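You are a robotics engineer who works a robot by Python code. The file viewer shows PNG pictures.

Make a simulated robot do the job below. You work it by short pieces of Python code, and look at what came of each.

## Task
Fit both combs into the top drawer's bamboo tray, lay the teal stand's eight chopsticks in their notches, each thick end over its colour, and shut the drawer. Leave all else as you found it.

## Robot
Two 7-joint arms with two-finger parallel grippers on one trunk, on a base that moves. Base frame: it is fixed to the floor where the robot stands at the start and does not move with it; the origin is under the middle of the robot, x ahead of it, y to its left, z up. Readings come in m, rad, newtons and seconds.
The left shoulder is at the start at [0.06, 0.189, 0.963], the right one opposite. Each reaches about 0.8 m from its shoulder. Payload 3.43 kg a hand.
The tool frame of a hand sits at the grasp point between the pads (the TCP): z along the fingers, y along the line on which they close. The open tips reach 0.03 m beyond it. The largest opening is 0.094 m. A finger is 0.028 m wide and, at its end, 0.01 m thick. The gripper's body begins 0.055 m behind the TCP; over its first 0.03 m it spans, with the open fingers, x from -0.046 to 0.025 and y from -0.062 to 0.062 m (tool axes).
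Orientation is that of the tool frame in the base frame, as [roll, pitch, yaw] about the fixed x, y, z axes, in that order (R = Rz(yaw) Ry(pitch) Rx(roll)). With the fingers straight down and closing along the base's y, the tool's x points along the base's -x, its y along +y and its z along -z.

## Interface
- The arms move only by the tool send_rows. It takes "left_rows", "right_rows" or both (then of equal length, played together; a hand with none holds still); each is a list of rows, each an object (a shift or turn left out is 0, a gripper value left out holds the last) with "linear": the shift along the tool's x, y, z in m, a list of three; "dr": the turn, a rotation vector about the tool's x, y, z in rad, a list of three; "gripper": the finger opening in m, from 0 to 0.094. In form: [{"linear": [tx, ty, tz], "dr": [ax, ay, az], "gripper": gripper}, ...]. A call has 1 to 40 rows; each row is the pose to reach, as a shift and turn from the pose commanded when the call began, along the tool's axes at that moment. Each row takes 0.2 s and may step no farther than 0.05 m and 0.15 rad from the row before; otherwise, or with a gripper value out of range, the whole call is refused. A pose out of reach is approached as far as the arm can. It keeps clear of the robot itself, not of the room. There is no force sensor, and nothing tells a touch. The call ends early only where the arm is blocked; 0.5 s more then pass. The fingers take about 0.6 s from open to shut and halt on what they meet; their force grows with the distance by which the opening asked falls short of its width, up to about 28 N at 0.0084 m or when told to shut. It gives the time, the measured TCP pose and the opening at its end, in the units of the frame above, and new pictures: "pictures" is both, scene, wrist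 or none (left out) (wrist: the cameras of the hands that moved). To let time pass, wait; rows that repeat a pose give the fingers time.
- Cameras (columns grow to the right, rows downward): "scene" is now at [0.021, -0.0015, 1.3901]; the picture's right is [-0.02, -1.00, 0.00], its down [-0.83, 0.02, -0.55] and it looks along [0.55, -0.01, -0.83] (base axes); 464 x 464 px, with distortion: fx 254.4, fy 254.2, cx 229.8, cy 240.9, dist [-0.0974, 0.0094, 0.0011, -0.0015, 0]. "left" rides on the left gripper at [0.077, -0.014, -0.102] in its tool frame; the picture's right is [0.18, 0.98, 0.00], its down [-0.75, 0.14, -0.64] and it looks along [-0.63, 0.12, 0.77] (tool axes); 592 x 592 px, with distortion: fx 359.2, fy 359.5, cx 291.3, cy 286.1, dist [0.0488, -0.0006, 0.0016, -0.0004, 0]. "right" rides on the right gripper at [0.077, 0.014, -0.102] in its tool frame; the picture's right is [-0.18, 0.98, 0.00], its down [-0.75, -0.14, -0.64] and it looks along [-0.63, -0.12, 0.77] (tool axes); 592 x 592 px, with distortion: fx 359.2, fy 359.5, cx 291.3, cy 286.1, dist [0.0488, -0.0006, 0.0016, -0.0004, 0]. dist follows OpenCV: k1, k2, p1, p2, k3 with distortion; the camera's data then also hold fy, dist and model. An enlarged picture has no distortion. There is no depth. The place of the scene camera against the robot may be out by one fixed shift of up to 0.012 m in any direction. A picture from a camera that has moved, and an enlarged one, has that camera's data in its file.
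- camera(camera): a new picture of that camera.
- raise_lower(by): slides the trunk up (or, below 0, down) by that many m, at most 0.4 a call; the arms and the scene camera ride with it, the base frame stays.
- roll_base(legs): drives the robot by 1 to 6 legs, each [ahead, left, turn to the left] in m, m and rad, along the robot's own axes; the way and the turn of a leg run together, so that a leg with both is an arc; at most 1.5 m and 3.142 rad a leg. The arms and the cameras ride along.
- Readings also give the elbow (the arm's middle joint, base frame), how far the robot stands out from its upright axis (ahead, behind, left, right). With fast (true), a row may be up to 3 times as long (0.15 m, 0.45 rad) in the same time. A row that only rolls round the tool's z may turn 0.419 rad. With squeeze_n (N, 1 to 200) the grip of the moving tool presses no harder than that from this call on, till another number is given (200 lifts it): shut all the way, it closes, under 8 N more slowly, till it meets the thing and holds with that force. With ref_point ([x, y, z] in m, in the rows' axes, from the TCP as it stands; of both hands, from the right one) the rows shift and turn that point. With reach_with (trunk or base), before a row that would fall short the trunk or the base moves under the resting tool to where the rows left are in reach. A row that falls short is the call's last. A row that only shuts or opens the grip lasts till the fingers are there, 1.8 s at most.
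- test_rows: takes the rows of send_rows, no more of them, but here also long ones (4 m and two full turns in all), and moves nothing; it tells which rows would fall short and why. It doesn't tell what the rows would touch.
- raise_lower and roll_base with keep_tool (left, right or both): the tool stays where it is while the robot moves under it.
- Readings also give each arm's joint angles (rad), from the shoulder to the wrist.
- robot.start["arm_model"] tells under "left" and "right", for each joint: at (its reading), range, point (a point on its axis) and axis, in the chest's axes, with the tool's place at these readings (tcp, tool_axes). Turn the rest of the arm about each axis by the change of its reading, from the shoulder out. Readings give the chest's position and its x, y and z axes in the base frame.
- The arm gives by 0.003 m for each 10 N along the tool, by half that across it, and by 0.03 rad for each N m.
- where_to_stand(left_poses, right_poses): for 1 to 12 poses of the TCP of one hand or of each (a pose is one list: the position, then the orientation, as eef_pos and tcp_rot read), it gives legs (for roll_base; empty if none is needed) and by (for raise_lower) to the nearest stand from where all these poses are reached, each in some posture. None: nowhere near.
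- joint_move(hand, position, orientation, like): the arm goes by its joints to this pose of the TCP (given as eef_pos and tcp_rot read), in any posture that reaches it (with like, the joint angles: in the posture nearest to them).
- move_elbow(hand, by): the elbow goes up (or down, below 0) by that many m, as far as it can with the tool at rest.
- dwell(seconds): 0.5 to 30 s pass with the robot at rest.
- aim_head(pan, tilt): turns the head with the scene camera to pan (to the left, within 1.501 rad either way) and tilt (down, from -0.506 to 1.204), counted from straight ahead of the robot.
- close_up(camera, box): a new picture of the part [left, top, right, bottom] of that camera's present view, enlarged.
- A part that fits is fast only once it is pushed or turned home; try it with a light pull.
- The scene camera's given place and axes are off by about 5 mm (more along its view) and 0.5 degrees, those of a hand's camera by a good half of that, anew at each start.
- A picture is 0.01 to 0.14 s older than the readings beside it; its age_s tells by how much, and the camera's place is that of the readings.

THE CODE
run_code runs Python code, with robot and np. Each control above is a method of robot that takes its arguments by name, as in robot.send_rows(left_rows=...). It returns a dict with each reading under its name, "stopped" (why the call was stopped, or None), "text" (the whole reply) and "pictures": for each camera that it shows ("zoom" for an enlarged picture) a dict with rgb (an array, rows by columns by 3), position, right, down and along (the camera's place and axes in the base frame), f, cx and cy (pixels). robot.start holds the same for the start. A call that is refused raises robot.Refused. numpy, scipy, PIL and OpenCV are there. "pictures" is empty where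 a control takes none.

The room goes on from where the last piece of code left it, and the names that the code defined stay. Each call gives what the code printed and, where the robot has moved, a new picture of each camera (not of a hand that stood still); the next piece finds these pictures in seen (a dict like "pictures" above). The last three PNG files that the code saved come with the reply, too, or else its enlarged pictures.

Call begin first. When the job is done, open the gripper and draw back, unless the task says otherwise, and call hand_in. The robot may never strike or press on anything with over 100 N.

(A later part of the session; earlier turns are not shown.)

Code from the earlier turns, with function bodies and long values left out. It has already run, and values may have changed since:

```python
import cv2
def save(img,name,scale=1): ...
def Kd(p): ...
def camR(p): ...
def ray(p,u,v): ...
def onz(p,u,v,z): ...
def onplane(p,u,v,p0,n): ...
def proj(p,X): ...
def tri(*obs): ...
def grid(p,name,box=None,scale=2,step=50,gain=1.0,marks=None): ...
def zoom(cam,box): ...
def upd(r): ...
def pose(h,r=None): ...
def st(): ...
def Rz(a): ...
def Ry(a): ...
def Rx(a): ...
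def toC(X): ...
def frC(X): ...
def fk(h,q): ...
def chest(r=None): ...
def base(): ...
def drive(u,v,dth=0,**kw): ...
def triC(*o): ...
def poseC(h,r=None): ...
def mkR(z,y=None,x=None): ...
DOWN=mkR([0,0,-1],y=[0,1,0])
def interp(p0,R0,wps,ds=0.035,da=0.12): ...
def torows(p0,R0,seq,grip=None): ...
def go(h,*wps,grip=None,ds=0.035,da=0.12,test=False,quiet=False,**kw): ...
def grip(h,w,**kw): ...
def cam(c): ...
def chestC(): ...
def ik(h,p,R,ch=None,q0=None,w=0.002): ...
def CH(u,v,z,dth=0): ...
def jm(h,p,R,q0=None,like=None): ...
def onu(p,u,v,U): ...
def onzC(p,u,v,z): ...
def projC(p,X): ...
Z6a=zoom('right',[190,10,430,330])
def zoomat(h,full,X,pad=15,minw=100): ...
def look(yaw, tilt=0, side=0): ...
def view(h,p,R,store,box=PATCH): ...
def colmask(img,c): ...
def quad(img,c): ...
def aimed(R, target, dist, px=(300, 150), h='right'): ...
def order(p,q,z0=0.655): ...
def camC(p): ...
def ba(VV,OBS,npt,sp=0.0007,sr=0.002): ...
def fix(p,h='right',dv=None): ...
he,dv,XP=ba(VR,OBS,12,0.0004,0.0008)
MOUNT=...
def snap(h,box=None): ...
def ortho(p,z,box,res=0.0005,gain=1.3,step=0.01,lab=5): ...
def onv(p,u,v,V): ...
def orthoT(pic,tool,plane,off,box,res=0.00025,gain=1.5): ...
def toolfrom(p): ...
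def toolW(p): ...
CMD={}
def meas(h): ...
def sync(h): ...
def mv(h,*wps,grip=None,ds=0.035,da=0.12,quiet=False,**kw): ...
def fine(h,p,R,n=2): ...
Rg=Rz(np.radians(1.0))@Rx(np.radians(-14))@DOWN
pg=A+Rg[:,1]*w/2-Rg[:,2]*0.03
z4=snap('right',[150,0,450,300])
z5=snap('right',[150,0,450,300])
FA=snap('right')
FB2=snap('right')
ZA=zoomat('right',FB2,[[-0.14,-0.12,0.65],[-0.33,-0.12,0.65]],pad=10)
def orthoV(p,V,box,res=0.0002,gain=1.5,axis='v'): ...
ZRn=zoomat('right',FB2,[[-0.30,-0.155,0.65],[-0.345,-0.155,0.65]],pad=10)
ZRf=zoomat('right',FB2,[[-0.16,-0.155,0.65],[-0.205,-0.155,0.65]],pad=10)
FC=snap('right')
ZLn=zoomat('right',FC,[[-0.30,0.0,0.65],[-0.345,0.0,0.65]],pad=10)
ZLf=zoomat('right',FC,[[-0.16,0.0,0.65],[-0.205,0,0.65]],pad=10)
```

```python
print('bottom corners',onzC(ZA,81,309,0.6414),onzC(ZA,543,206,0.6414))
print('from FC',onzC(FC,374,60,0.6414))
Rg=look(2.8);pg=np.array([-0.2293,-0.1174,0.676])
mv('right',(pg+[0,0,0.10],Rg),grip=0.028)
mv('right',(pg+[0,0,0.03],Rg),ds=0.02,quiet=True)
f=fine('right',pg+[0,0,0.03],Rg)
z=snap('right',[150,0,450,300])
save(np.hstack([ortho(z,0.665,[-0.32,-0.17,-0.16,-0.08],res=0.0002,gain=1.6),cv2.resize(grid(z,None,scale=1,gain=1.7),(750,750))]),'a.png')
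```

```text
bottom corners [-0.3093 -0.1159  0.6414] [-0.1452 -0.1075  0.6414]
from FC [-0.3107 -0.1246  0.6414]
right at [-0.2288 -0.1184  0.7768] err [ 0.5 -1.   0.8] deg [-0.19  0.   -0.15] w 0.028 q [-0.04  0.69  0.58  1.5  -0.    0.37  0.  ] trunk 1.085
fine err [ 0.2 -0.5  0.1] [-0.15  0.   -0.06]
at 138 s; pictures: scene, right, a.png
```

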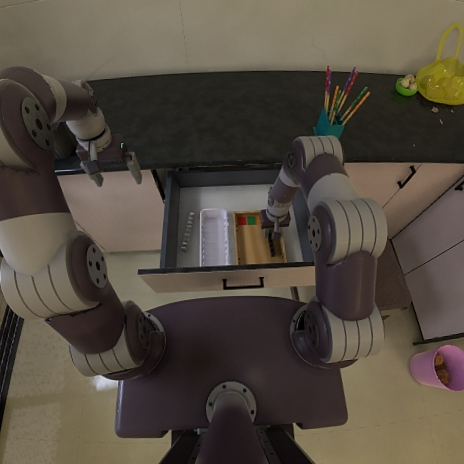

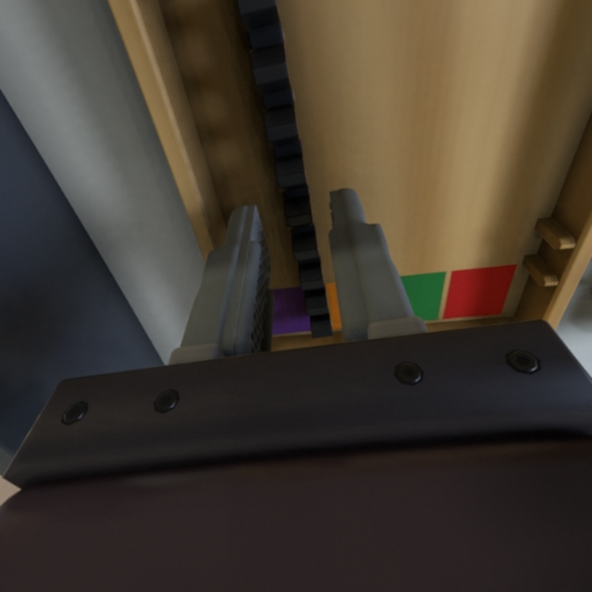

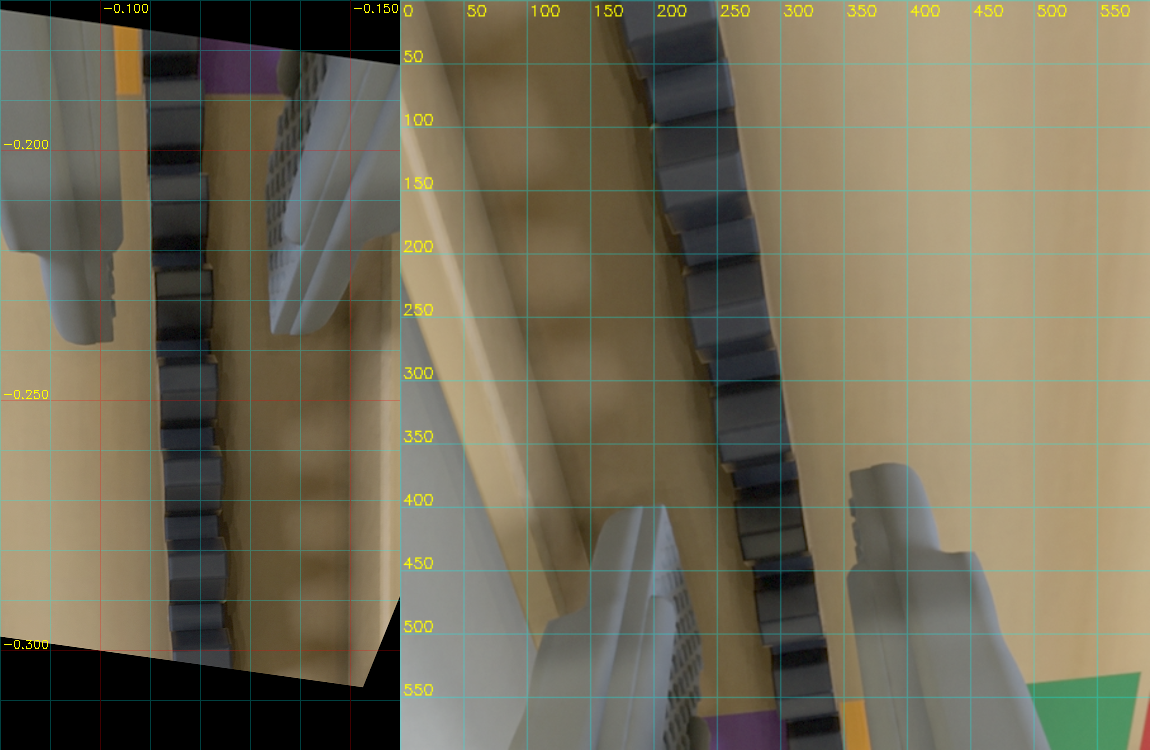

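```python
pg=np.array([-0.2286,-0.1168,0.6755])
mv('right',(pg,Rg),ds=0.008)
grip('right',0,squeeze_n=10);grip('right',0,squeeze_n=200)
za=snap('right',[150,0,450,300]);print(meas('right')[0])
mv('right',(pg+[0,0,0.045],Rg),ds=0.01)
zb=snap('right',[150,0,450,300])
def inhand(p,z,box=[-0.02,0.02,0.0,0.085],res=0.0001,gain=1.8): return orthoT(p,toolW(p),'z',z,box,res,gain)
save(np.hstack([inhand(za,0.0105),inhand(zb,0.0105)]),'a.png')
```

```text
right at [-0.2295 -0.1167  0.6772] err [-0.9  0.1  1.7] deg [ 0.33 -0.42 -0.04] w 0.028 q [-0.04  0.98  0.6   1.3   0.02  0.24 -0.03] trunk 1.085
width 0.0116
width 0.0116
[-0.2302 -0.1169  0.6782]
right at [-0.2298 -0.116   0.7218] err [-1.2  0.8  1.3] deg [ 0.2  -0.09 -0.11] w 0.0116 q [-0.04  0.84  0.6   1.4   0.01  0.29 -0.02] trunk 1.085
at 143 s; pictures: scene, right, a.png
```

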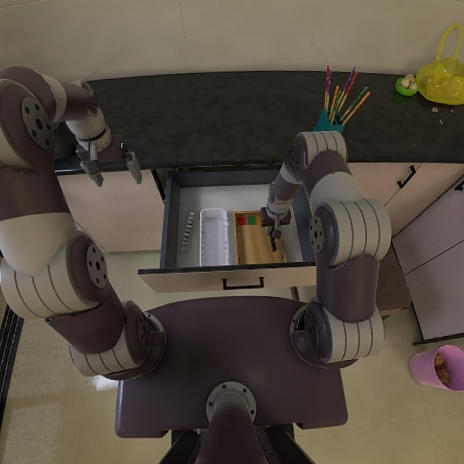

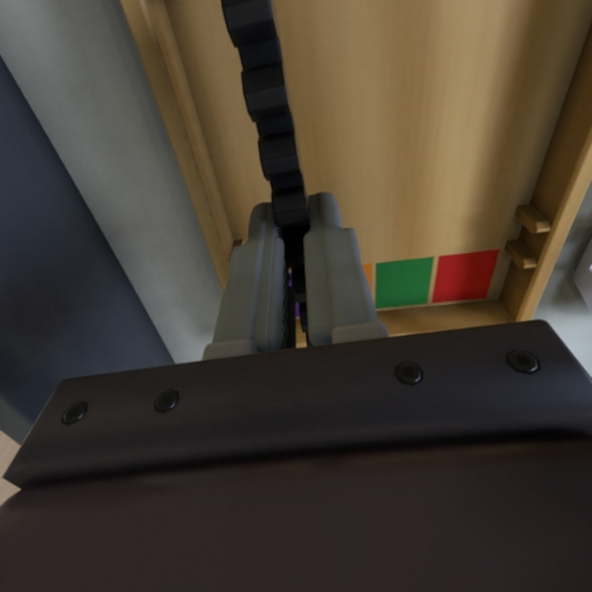

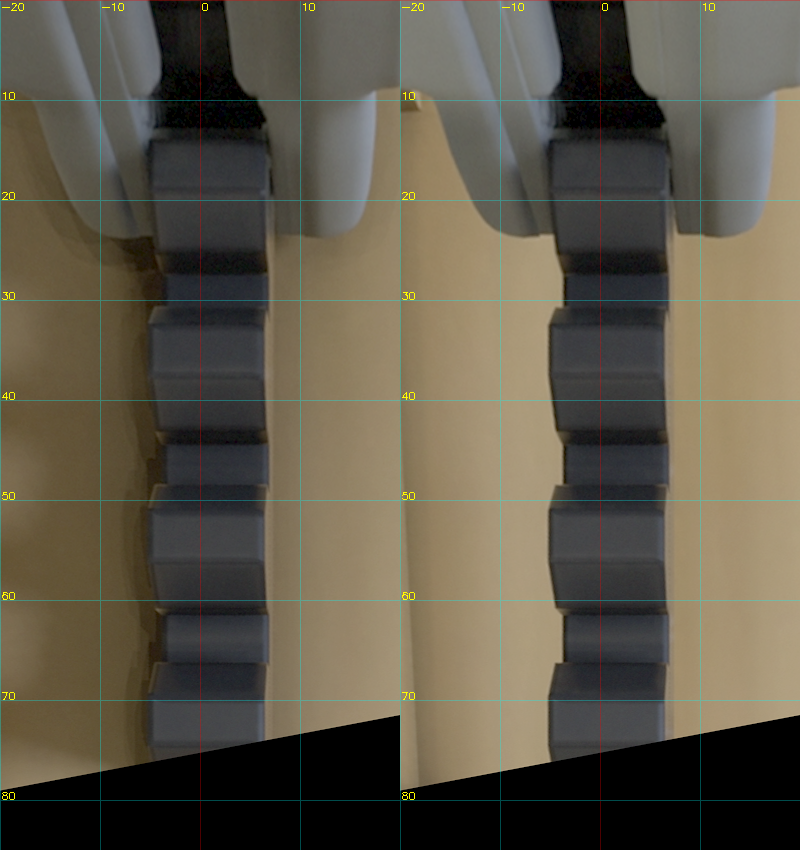

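```python
Rs=look(90-0.22);ps=np.array([-0.3208,-0.0771,0.678])
for zc in [1.085,1.03,0.98,0.94]: print(zc,ik('right',ps,Rs,CH(-0.6825,0.056,zc),q0=[0,0.7,0.6,1.5,0,0.3,-1.5])[0],ik('right',[-0.18,-0.077,0.73],Rs,CH(-0.6825,0.056,zc),q0=[0,0.7,0.6,1.5,0,0.3,-1.5])[0])
mv('right',([-0.24,-0.09,0.86],Rg),ds=0.025,quiet=True)
upd(robot.raise_lower(by=-0.11));upd(robot.dwell(seconds=0.5));CMD.clear()
mv('right',([-0.26,-0.078,0.76],Rs),da=0.1)
mv('right',(ps+[0,0,0.035],Rs),ds=0.015)
f=fine('right',ps+[0,0,0.035],Rs)
z=snap('right',[130,0,380,250]);zs=zoom('scene',[215,215,315,315])
save(np.hstack([grid(z,None,scale=1.3,gain=1.6)[:769,:769],cv2.resize(zs['rgb'],(769,769))]),'a.png')
```

```text
1.085 [-0.183   0.8282  0.7732  1.5461  0.0065 -0.0047 -1.3905] [-0.1259  0.9736  0.4754  1.2205 -0.0004  0.473  -1.4407]
1.03 [-0.1831  0.6402  0.7597  1.6826 -0.002   0.0602 -1.3819] [-0.126   0.8268  0.46    1.3181 -0.0004  0.5377 -1.4407]
0.98 [-0.1831  0.4806  0.7274  1.7875 -0.0009  0.1473 -1.383 ] [-0.126   0.7146  0.424   1.3881 -0.0003  0.6158 -1.4407]
0.94 [-0.1831  0.3649  0.6846  1.8587 -0.0006  0.2345 -1.3833] [-0.126   0.6354  0.3912  1.4239 -0.0003  0.692  -1.4408]
right at [-0.26   -0.0776  0.7593] err [-0.   0.4 -0.7] deg [ 0.05 -0.36 -0.16] w 0.0116 q [-0.16  0.4   0.52  1.74  0.    0.47 -1.42] trunk 0.9761
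right at [-0.3203 -0.0778  0.7134] err [ 0.5 -0.7  0.4] deg [ 0.11 -0.45 -0.23] w 0.0116 q [-0.19  0.37  0.66  1.88  0.    0.22 -1.38] trunk 0.9761
fine err [ 0.7  0.4 -0.4] [-0.45  0.26 -0.19]
at 154 s; pictures: scene, right, left, a.png
```

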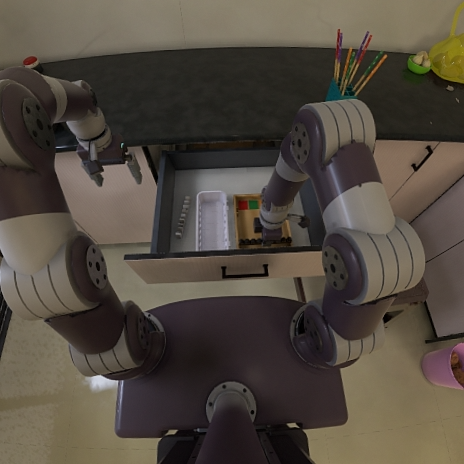

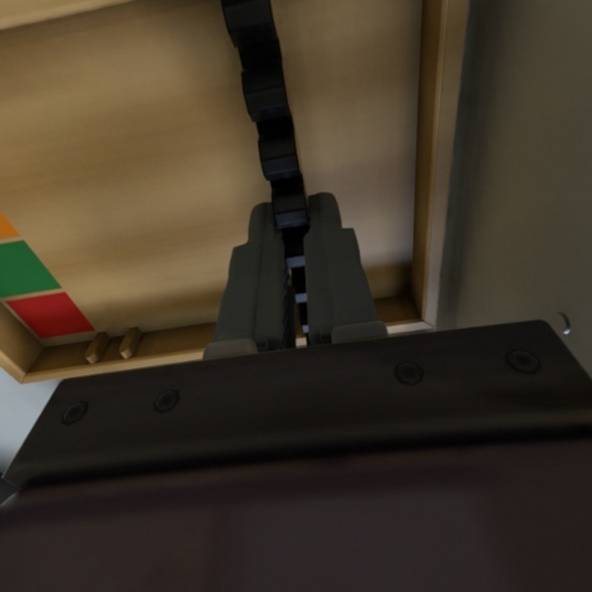

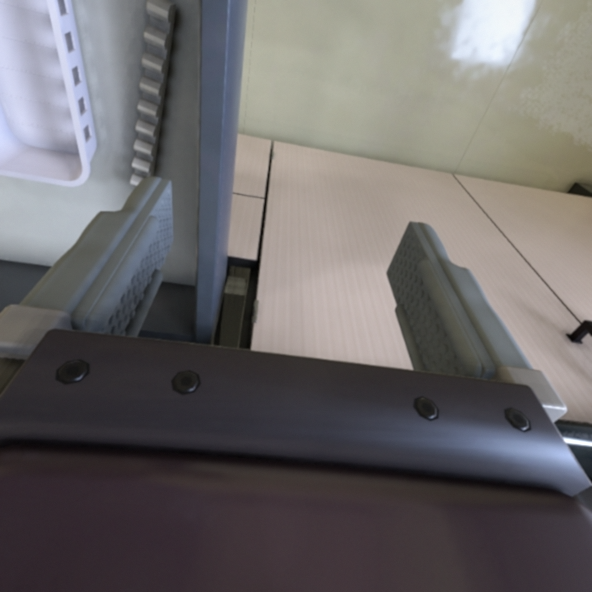

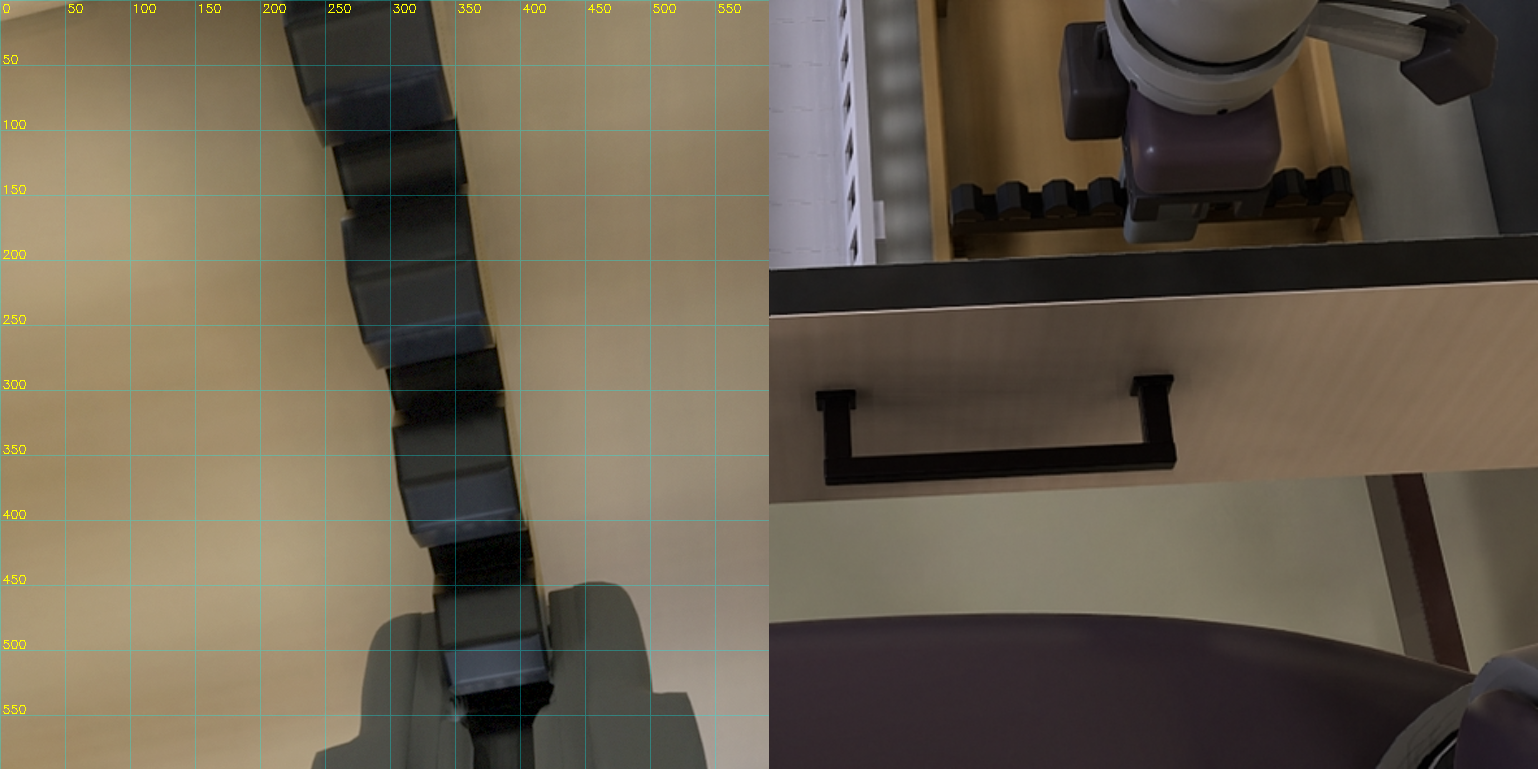

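```python
mv('right',(ps+[-0.0003,0,0.0265],Rs),ds=0.004)
f=snap('right')
zq=snap('right',[0,230,160,390])
mk=projC(zq,XP[:4]);q=quad(zq['rgb'],'red');print(q)
if q is not None: print(order(zq,q,0.6414)[1]-XP[:4])
zs=zoom('scene',[228,210,306,288])
save(np.hstack([grid(zq,None,scale=1.3,gain=1.6,marks=mk)[:769,:769],cv2.resize(grid(zs,None,step=0,gain=1.6),(769,769))]),'a.png')
```

```text
right at [-0.3193 -0.0766  0.705 ] err [1.8 0.5 0.5] deg [-0.39  0.28 -0.07] w 0.0116 q [-0.19  0.4   0.66  1.86 -0.03  0.22 -1.35] trunk 0.9761
[[328.8414 400.2158]
 [214.3458 257.4496]
 [ -1.7674 291.8973]
 [129.2921 429.1998]]
[[-0.0017 -0.0001  0.    ]
 [-0.0018 -0.0001  0.0001]
 [-0.0016  0.      0.    ]
 [-0.0018 -0.0001  0.0002]]
at 155 s; pictures: scene, right, a.png
```

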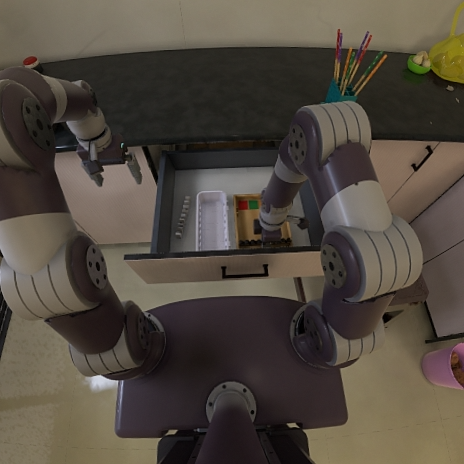

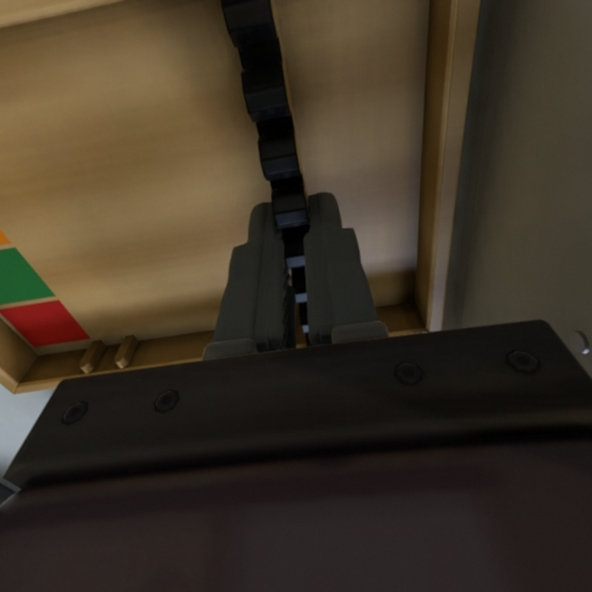

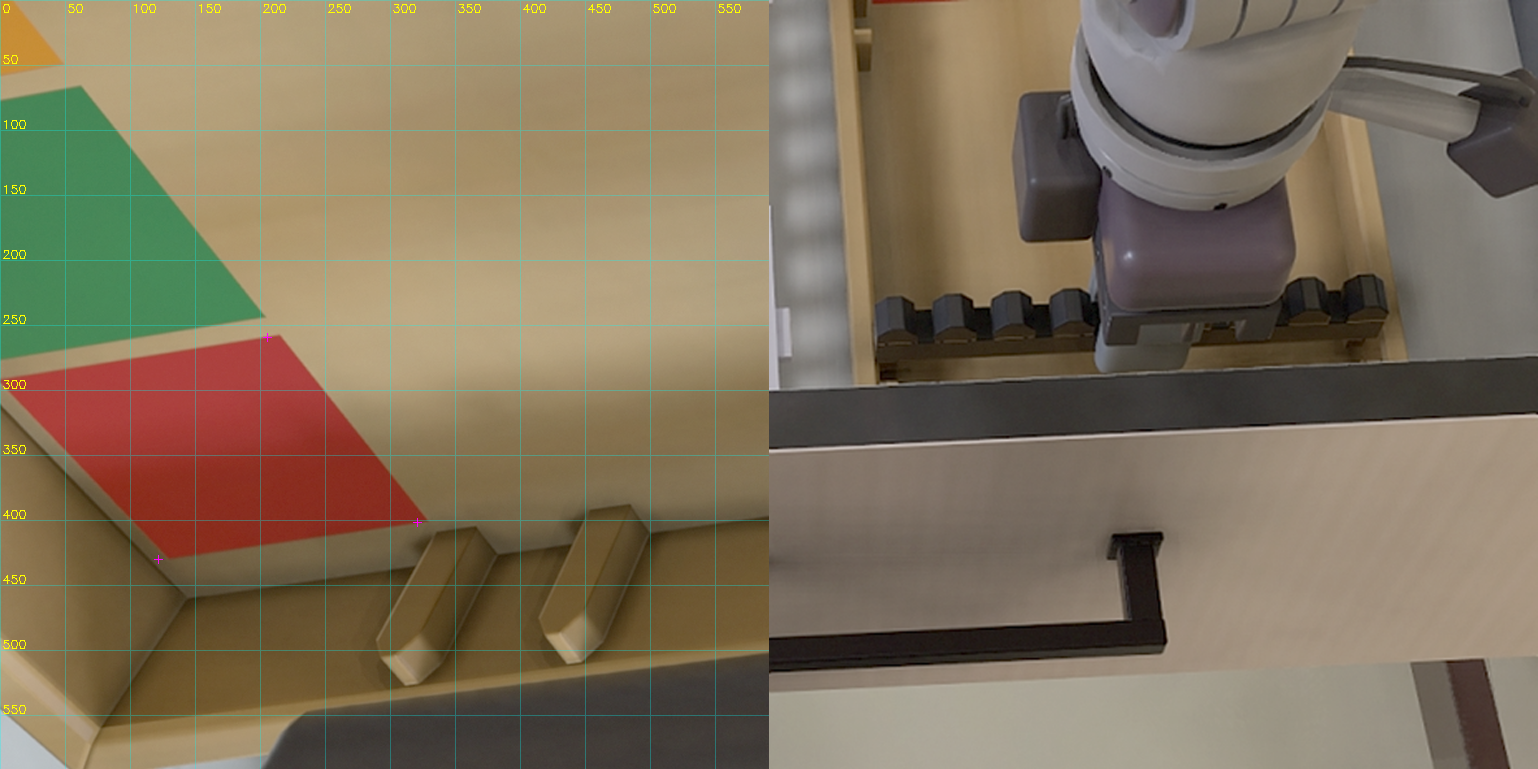

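```python
zw=snap('right',[300,0,592,340])
b=[-0.395,-0.295,-0.13,0.02]
save(np.vstack([np.hstack([ortho(p,0.6655,b,res=0.0002,gain=1.6) for p in [zw,FC]]),np.hstack([ortho(p,0.6655,b,res=0.0002,gain=1.6) for p in [FB2,Z6a]])]),'a.png')
print(toolfrom(zw)[0],poseC('right')[0])
```

```text
[-0.3196 -0.0769  0.7049] [-0.3185 -0.0755  0.7051]
at 155 s; pictures: a.png
```

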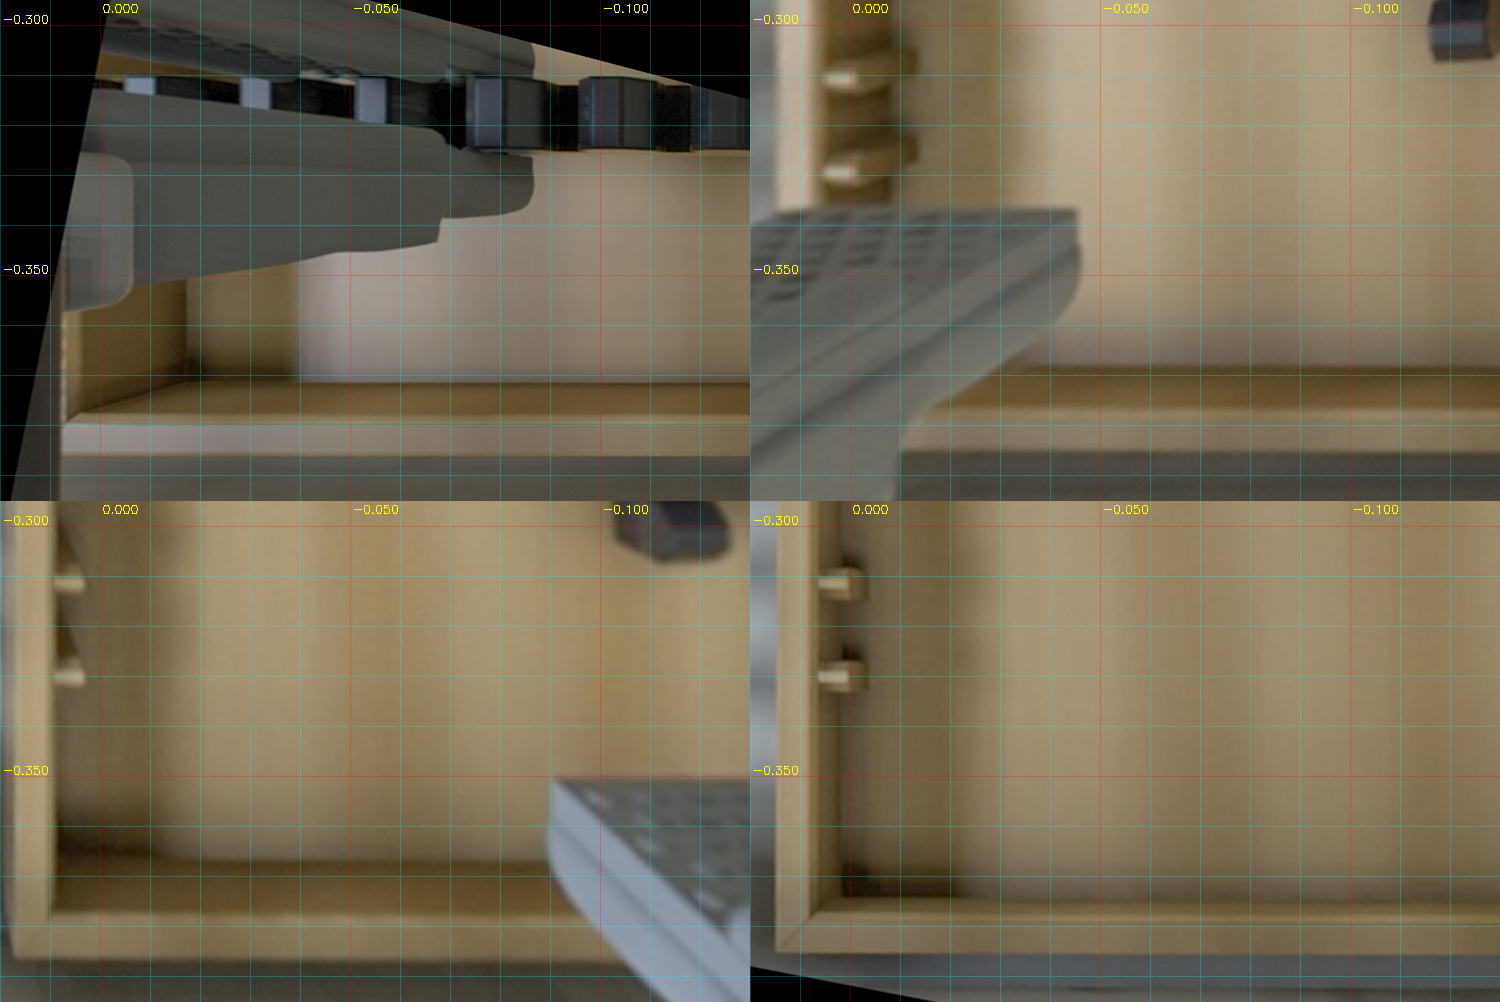

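```python
def slip(ref,cur,box=(235,20,305,190)):
    l,t,r_,b=box
    a=cv2.cvtColor(ref['rgb'],cv2.COLOR_RGB2GRAY).astype(np.float32);c=cv2.cvtColor(cur['rgb'],cv2.COLOR_RGB2GRAY).astype(np.float32)
    return
p0_,R0_=CMD['right'];p0_=p0_+[-0.0016,0,0]
mv('right',(p0_,R0_))
ims=[inhand(snap('right',[150,0,450,300]),0.0135,res=0.00015)]
for dz in [0.004,0.008,0.013,0.018]:
    mv('right',(p0_-[0,0,dz],R0_),ds=0.002)
    ims.append(inhand(snap('right',[150,0,450,300]),0.0135,res=0.00015))
    if poseC('right')[0][2]-(p0_[2]-dz)>0.003: break
save(np.hstack(ims),'a.png')
```

```text
right at [-0.3215 -0.0762  0.7049] err [1.2 0.9 0.4] deg [-0.42  0.31 -0.15] w 0.0116 q [-0.2   0.4   0.67  1.87 -0.03  0.21 -1.34] trunk 0.9761
right at [-0.3217 -0.0769  0.7009] err [1.  0.2 0.4] deg [-0.42  0.33 -0.24] w 0.0116 q [-0.2   0.41  0.67  1.86 -0.03  0.21 -1.34] trunk 0.9761
right at [-0.3218 -0.0765  0.6972] err [0.9 0.6 0.7] deg [-0.52  0.29 -0.13] w 0.0116 q [-0.19  0.42  0.68  1.85 -0.03  0.2  -1.34] trunk 0.9761
right at [-0.3225 -0.0766  0.6913] err [ 0.2  0.5 -0.2] deg [-0.46  0.29 -0.17] w 0.0116 q [-0.19  0.44  0.68  1.84 -0.04  0.18 -1.34] trunk 0.9761
right at [-0.321  -0.077   0.6883] err [1.7 0.1 1.8] deg [-0.36  0.25 -0.17] w 0.0116 q [-0.19  0.45  0.69  1.83 -0.04  0.18 -1.34] trunk 0.9761
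at 159 s; pictures: scene, right, a.png
```

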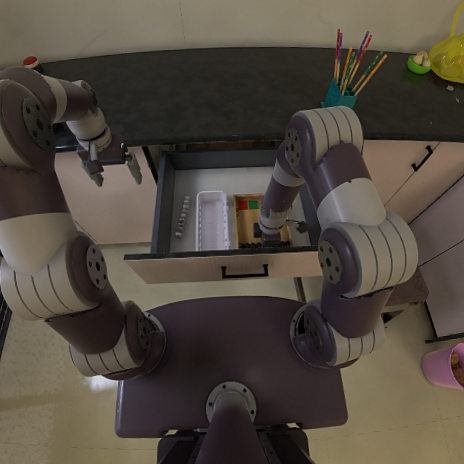

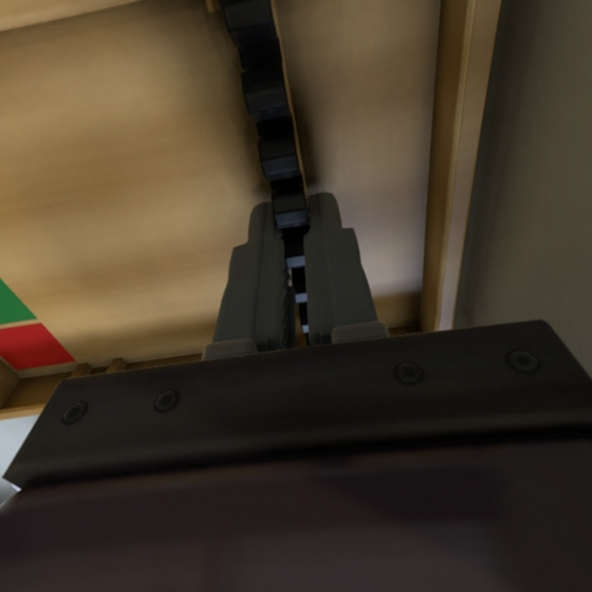

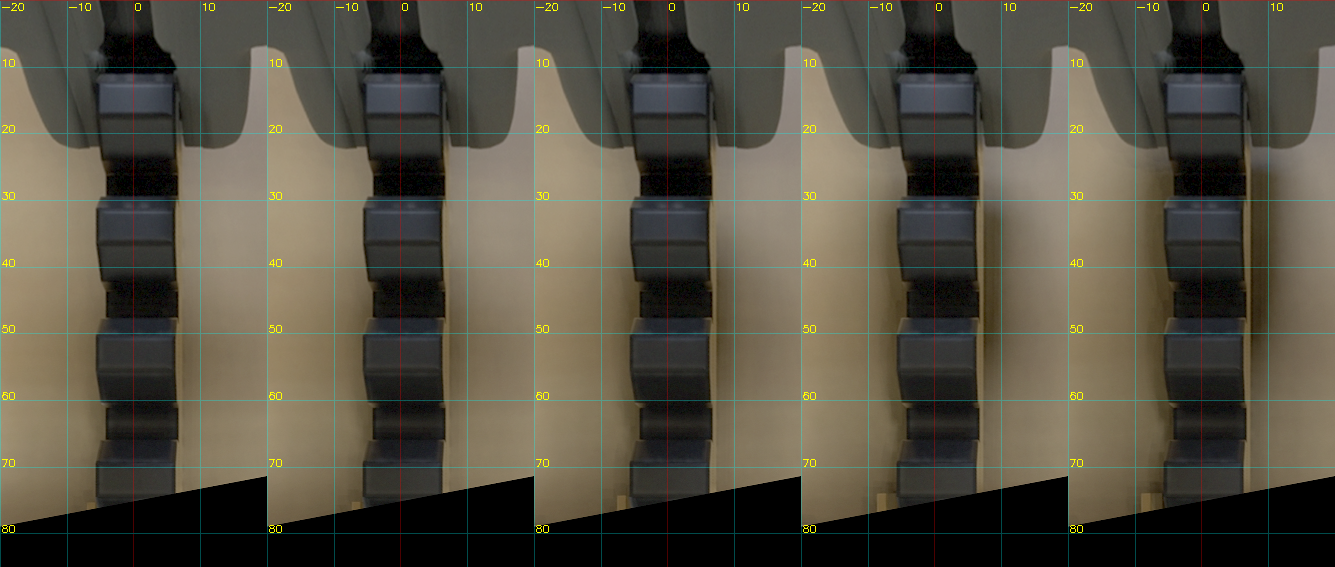

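```python
ims=[]
for dz in [0.022,0.0255,0.028,0.0305]:
    mv('right',(p0_-[0,0,dz],R0_),ds=0.002)
    ims.append(inhand(snap('right',[150,0,450,300]),0.0135,res=0.00015))
    if meas('right')[0][2]-(p0_[2]-dz)>0.0055: break
save(np.hstack(ims),'a.png')
```

```text
right at [-0.3208 -0.0776  0.6822] err [ 1.9 -0.5 -0.3] deg [-0.41  0.31 -0.17] w 0.0116 q [-0.19  0.47  0.69  1.82 -0.04  0.16 -1.34] trunk 0.9761
right at [-0.3214 -0.0765  0.6784] err [ 1.3  0.6 -0.6] deg [-0.4   0.29 -0.16] w 0.0116 q [-0.19  0.48  0.7   1.82 -0.04  0.16 -1.34] trunk 0.9761
right at [-0.3207 -0.0776  0.6774] err [ 2.  -0.5  0.9] deg [-0.17  0.16 -0.17] w 0.0116 q [-0.19  0.48  0.7   1.82 -0.01  0.15 -1.37] trunk 0.9762
right at [-0.3226 -0.0769  0.6776] err [0.1 0.2 3.6] deg [ 0.17  0.13 -0.26] w 0.0116 q [-0.18  0.48  0.7   1.82  0.02  0.15 -1.4 ] trunk 0.9762
at 161 s; pictures: scene, right, a.png
```

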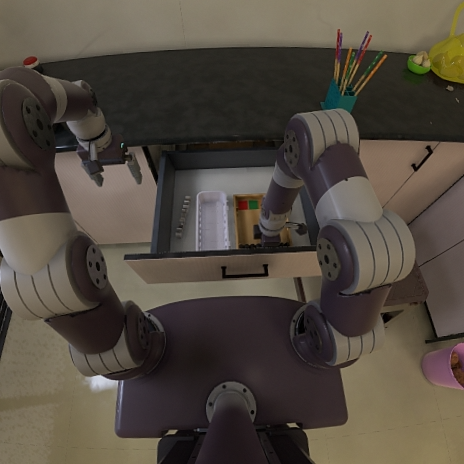

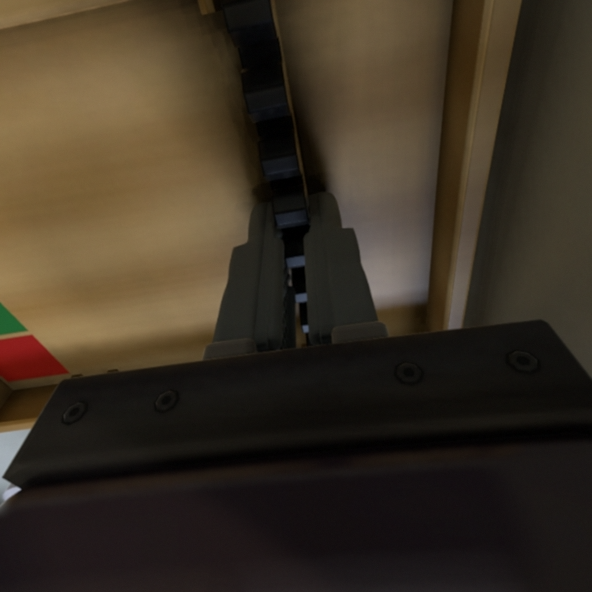

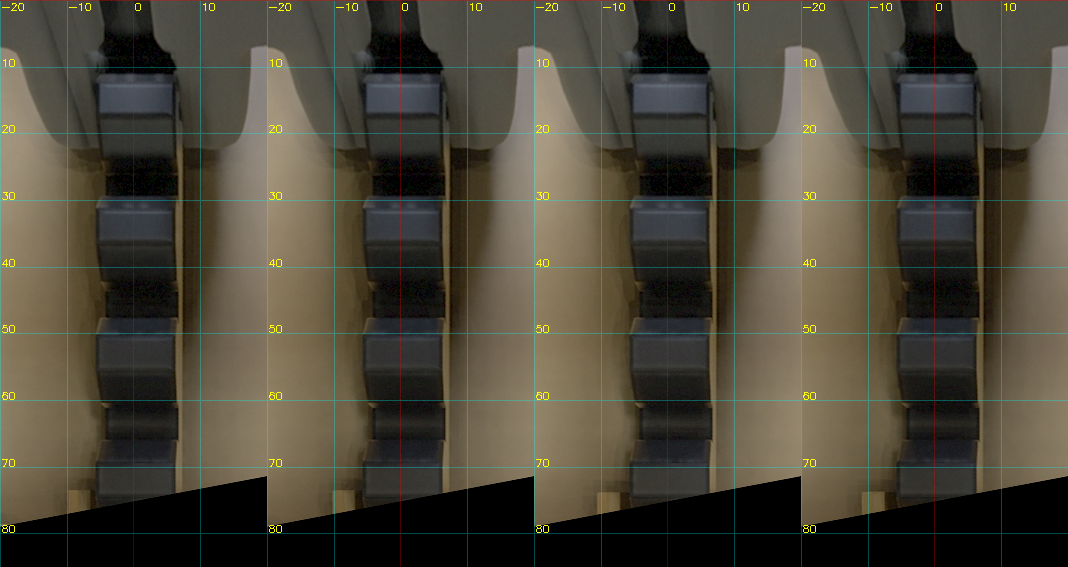

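```python
for dz in [0.027,0.0245,0.022]:
    mv('right',(p0_-[0,0,dz],R0_),ds=0.002)
for dz in [0.027,0.0305,0.033]:
    mv('right',(p0_-[0,0,dz],R0_),ds=0.002)
mv('right',(p0_-[0,0,0.023],R0_),ds=0.002)
```

```text
right at [-0.3219 -0.0773  0.6778] err [ 0.8 -0.2  0.3] deg [-0.2   0.22 -0.21] w 0.0116 q [-0.19  0.48  0.7   1.82 -0.02  0.15 -1.36] trunk 0.976
right at [-0.3224 -0.0778  0.68  ] err [ 0.3 -0.7  0. ] deg [-0.47  0.23 -0.18] w 0.0116 q [-0.19  0.47  0.7   1.82 -0.04  0.16 -1.33] trunk 0.9761
right at [-0.3228 -0.0774  0.6839] err [-0.1 -0.3  1.4] deg [-0.39  0.27 -0.18] w 0.0116 q [-0.19  0.46  0.69  1.83 -0.04  0.16 -1.34] trunk 0.9761
right at [-0.3215 -0.078   0.6779] err [ 1.2 -0.9  0.4] deg [-0.31  0.28 -0.16] w 0.0116 q [-0.19  0.48  0.7   1.82 -0.03  0.15 -1.35] trunk 0.9761
right at [-0.3211 -0.0773  0.6775] err [ 1.6 -0.2  3.5] deg [ 0.01  0.1  -0.16] w 0.0116 q [-0.19  0.48  0.7   1.82  0.01  0.15 -1.39] trunk 0.9764
right at [-0.3211 -0.0772  0.6774] err [ 1.6 -0.1  5.9] deg [-0.03  0.09 -0.17] w 0.0116 q [-0.19  0.48  0.7   1.82  0.01  0.15 -1.39] trunk 0.9764
right at [-0.3217 -0.0767  0.683 ] err [1.  0.4 1.5] deg [-0.39  0.31 -0.2 ] w 0.0116 q [-0.19  0.46  0.7   1.82 -0.04  0.16 -1.34] trunk 0.9748
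at 167 s; pictures: scene, right
```

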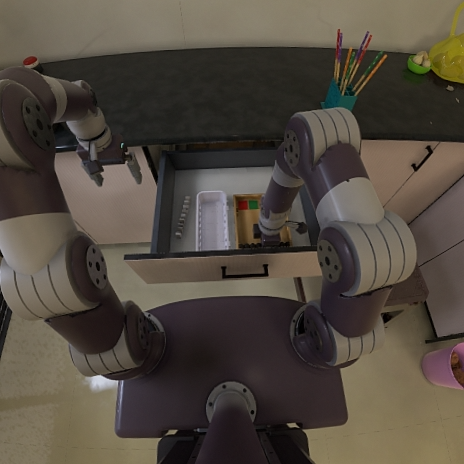

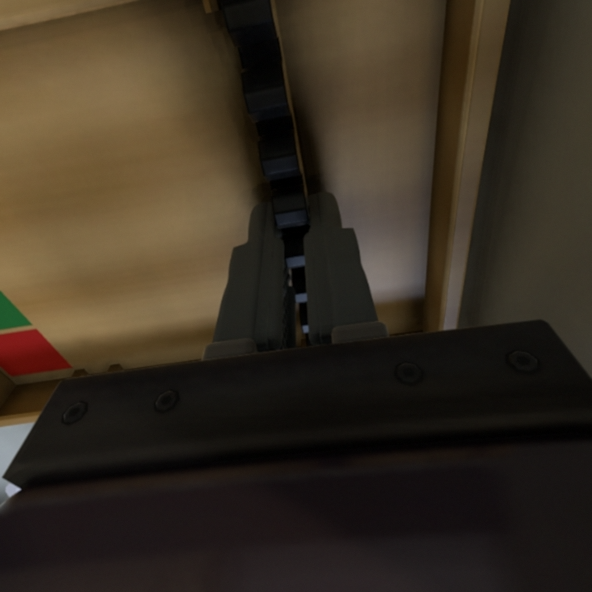

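```python
mv('right',(p0_+[0.0005,0,-0.029],R0_),ds=0.002)
grip('right',0.03)
mv('right',(p0_+[0,0,0.03],R0_),ds=0.012,quiet=True)
mv('right',([-0.29,-0.08,0.80],R0_),quiet=True)
mv('right',([-0.26,-0.09,0.82],look(0,12)),grip=0.094)
f=snap('right');z=zoomat('right',f,[[-0.32,0.02,0.66],[-0.32,-0.17,0.66]],pad=5)
grid(z,'a.png',scale=1.7,gain=1.6,step=0)
```

```text
right at [-0.321  -0.0772  0.677 ] err [ 1.2 -0.1  1.5] deg [ 0.02  0.17 -0.12] w 0.0116 q [-0.19  0.48  0.7   1.82  0.    0.15 -1.38] trunk 0.9749
width 0.0305
right at [-0.2588 -0.0896  0.8205] err [1.2 0.4 0.5] deg [-0.35  0.37  0.01] w 0.0941 q [-0.11  0.44  0.38  1.61  0.02  0.93  0.09] trunk 0.9748
at 174 s; pictures: scene, right, a.png
```

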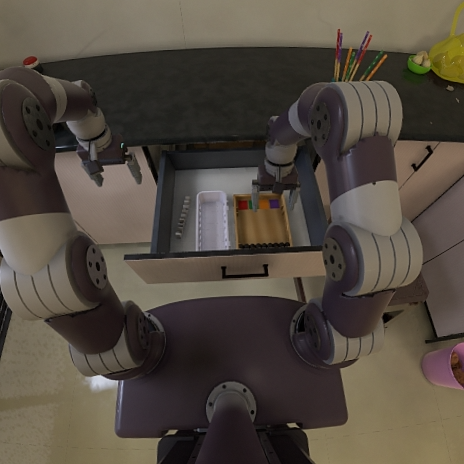

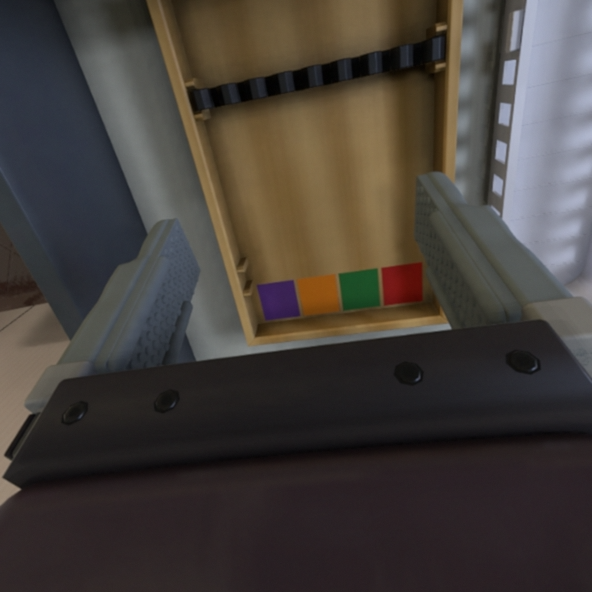

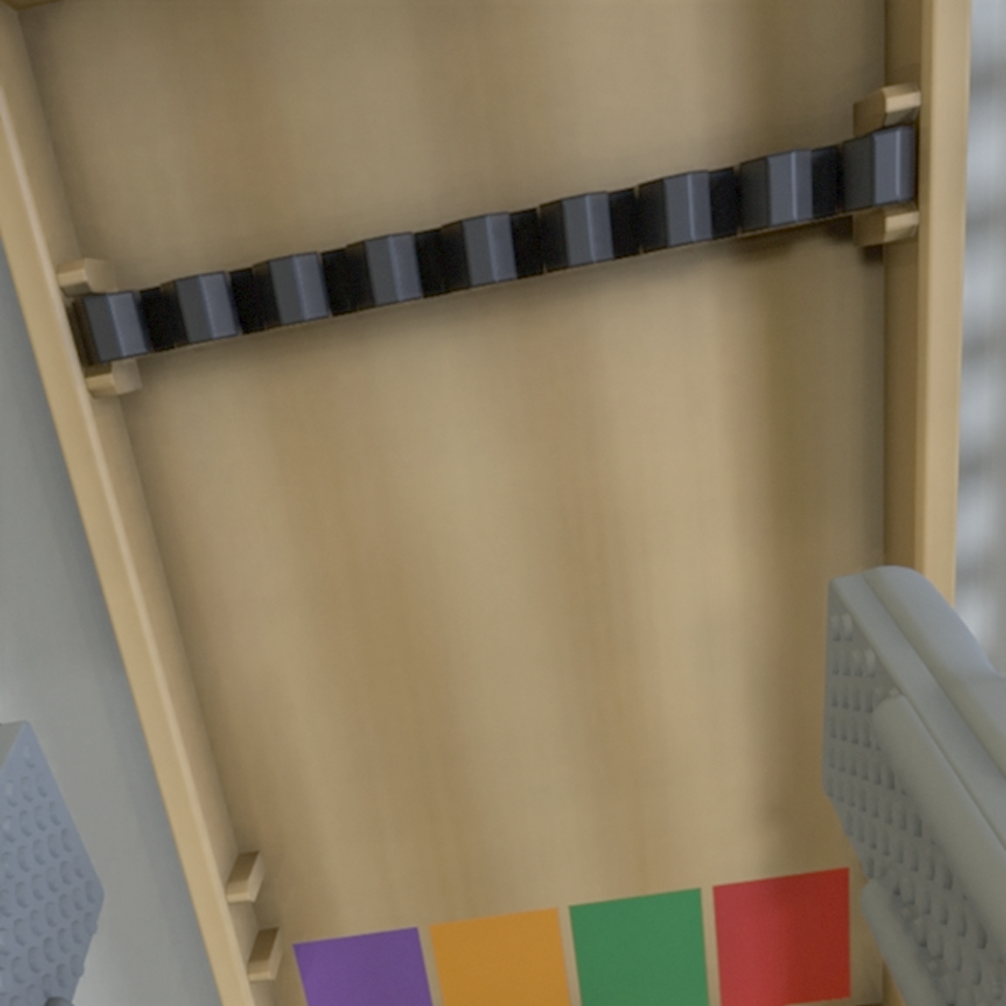

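```python
for p,R in [([-0.21,0.19,0.675],look(-12,0,10)),([-0.21,0.19,0.675],look(-12)),([-0.21,0.19,0.80],look(-12,0,0)),([-0.21,0.17,0.80],look(-12,0,10)),([-0.182,-0.077,0.68],look(90)),([-0.182,-0.077,0.68],look(-90))]:
    q,e,m=ik('right',p,R);print(p,np.round(q,2),round(e,4),round(m,2))
pl,Rl=poseC('left');print(pl)
mv('left',([-0.36,0.50,0.93],Rz(np.radians(30))@Rl))
```

```text
[-0.21, 0.19, 0.675] [-0.62  1.03  0.31  1.11  0.21  0.58  0.66] 0.0 0.38
[-0.21, 0.19, 0.675] [-0.67  1.14  0.21  0.99 -0.    0.8   0.87] 0.0001 0.16
[-0.21, 0.19, 0.8] [-0.67  1.06 -0.22  1.34 -0.    0.94  0.87] 0.0046 0.02
[-0.21, 0.17, 0.8] [-0.59  0.74  0.25  1.28  0.18  0.75  0.67] 0.0001 0.21
[-0.182, -0.077, 0.68] [-0.13  0.83  0.41  1.37 -0.    0.53 -1.44] 0.0001 0.43
[-0.182, -0.077, 0.68] [-0.13  0.83  0.4   1.37 -0.    0.53  1.7 ] 0.0 0.43
[-0.2223  0.3209  0.9196]
Traceback (most recent call last):
  File "code34", line 12, in mv
    if h not in CMD: sync(h)
                     ~~~~^^^
  File "code34", line 7, in sync
    p,R,f=meas(h)
          ~~~~^^^
  File "code34", line 4, in meas
    f=snap(h);p1,R1=toolfrom(f);p2,R2=poseC(h)
                    ~~~~~~~~^^^
  File "code33", line 4, in toolfrom
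    c,R=p['raw'];mp,mR=MOUNT[p['hand']];tR=R@mR.T;return toC(c-tR@mp),RC.T@tR
                       ~~~~~^^^^^^^^^^^
KeyError: 'left'
at 174 s; pictures: none, as the robot has not moved
```

```python
mp,mR=MOUNT['right'];Mi=np.diag([1,-1,1.]);MOUNT['left']=(Mi@mp,Mi@mR@np.diag([-1,1,1.]))
mv('left',([-0.38,0.46,0.90],Rz(np.radians(30))@Rl))
mv('right',([-0.26,-0.05,0.86],DOWN),quiet=True)
r=drive(-0.683,0.156);upd(robot.dwell(seconds=1));CMD.clear()
mv('right',([-0.26,0.175,0.83],look(0,8)))
FG=snap('right')
mv('right',([-0.235,0.12,0.83],look(80,0)))
FG2=snap('right');ZG2=zoomat('right',FG2,[[-0.12,0.19,0.65],[-0.31,0.2,0.65]],pad=10)
b=[-0.34,-0.09,0.10,0.26]
save(np.hstack([ortho(FG,0.6365,b,res=0.0003),ortho(FG,0.66,b,res=0.0003),ortho(ZG2,0.6365,b,res=0.0003)]),'a.png');grid(ZG2,'b.png',scale=1.7)
```

```text
left at [-0.3811  0.4582  0.9017] err [-1.1 -1.8  1.7] deg [-0.15  0.09 -0.26] w 0.0939 q [ 0.73  0.11  0.24  2.    0.    0.8  -0.21] trunk 0.9748
base C [-0.6859  0.1515  0.    ] -0.5254628718455646
right at [-0.2607  0.1749  0.8301] err [-0.7 -0.1  0.1] deg [-0.03  0.08  0.14] w 0.0941 q [-0.5   0.52  0.33  1.46  0.08  0.95  0.44] trunk 0.9768
right at [-0.2333  0.1205  0.8309] err [1.7 0.5 0.9] deg [0.12 0.11 0.26] w 0.0941 q [-0.38  0.43  0.38  1.56  0.    0.78 -1.02] trunk 0.9768
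at 185 s; pictures: scene, right, left, a.png, b.png
```

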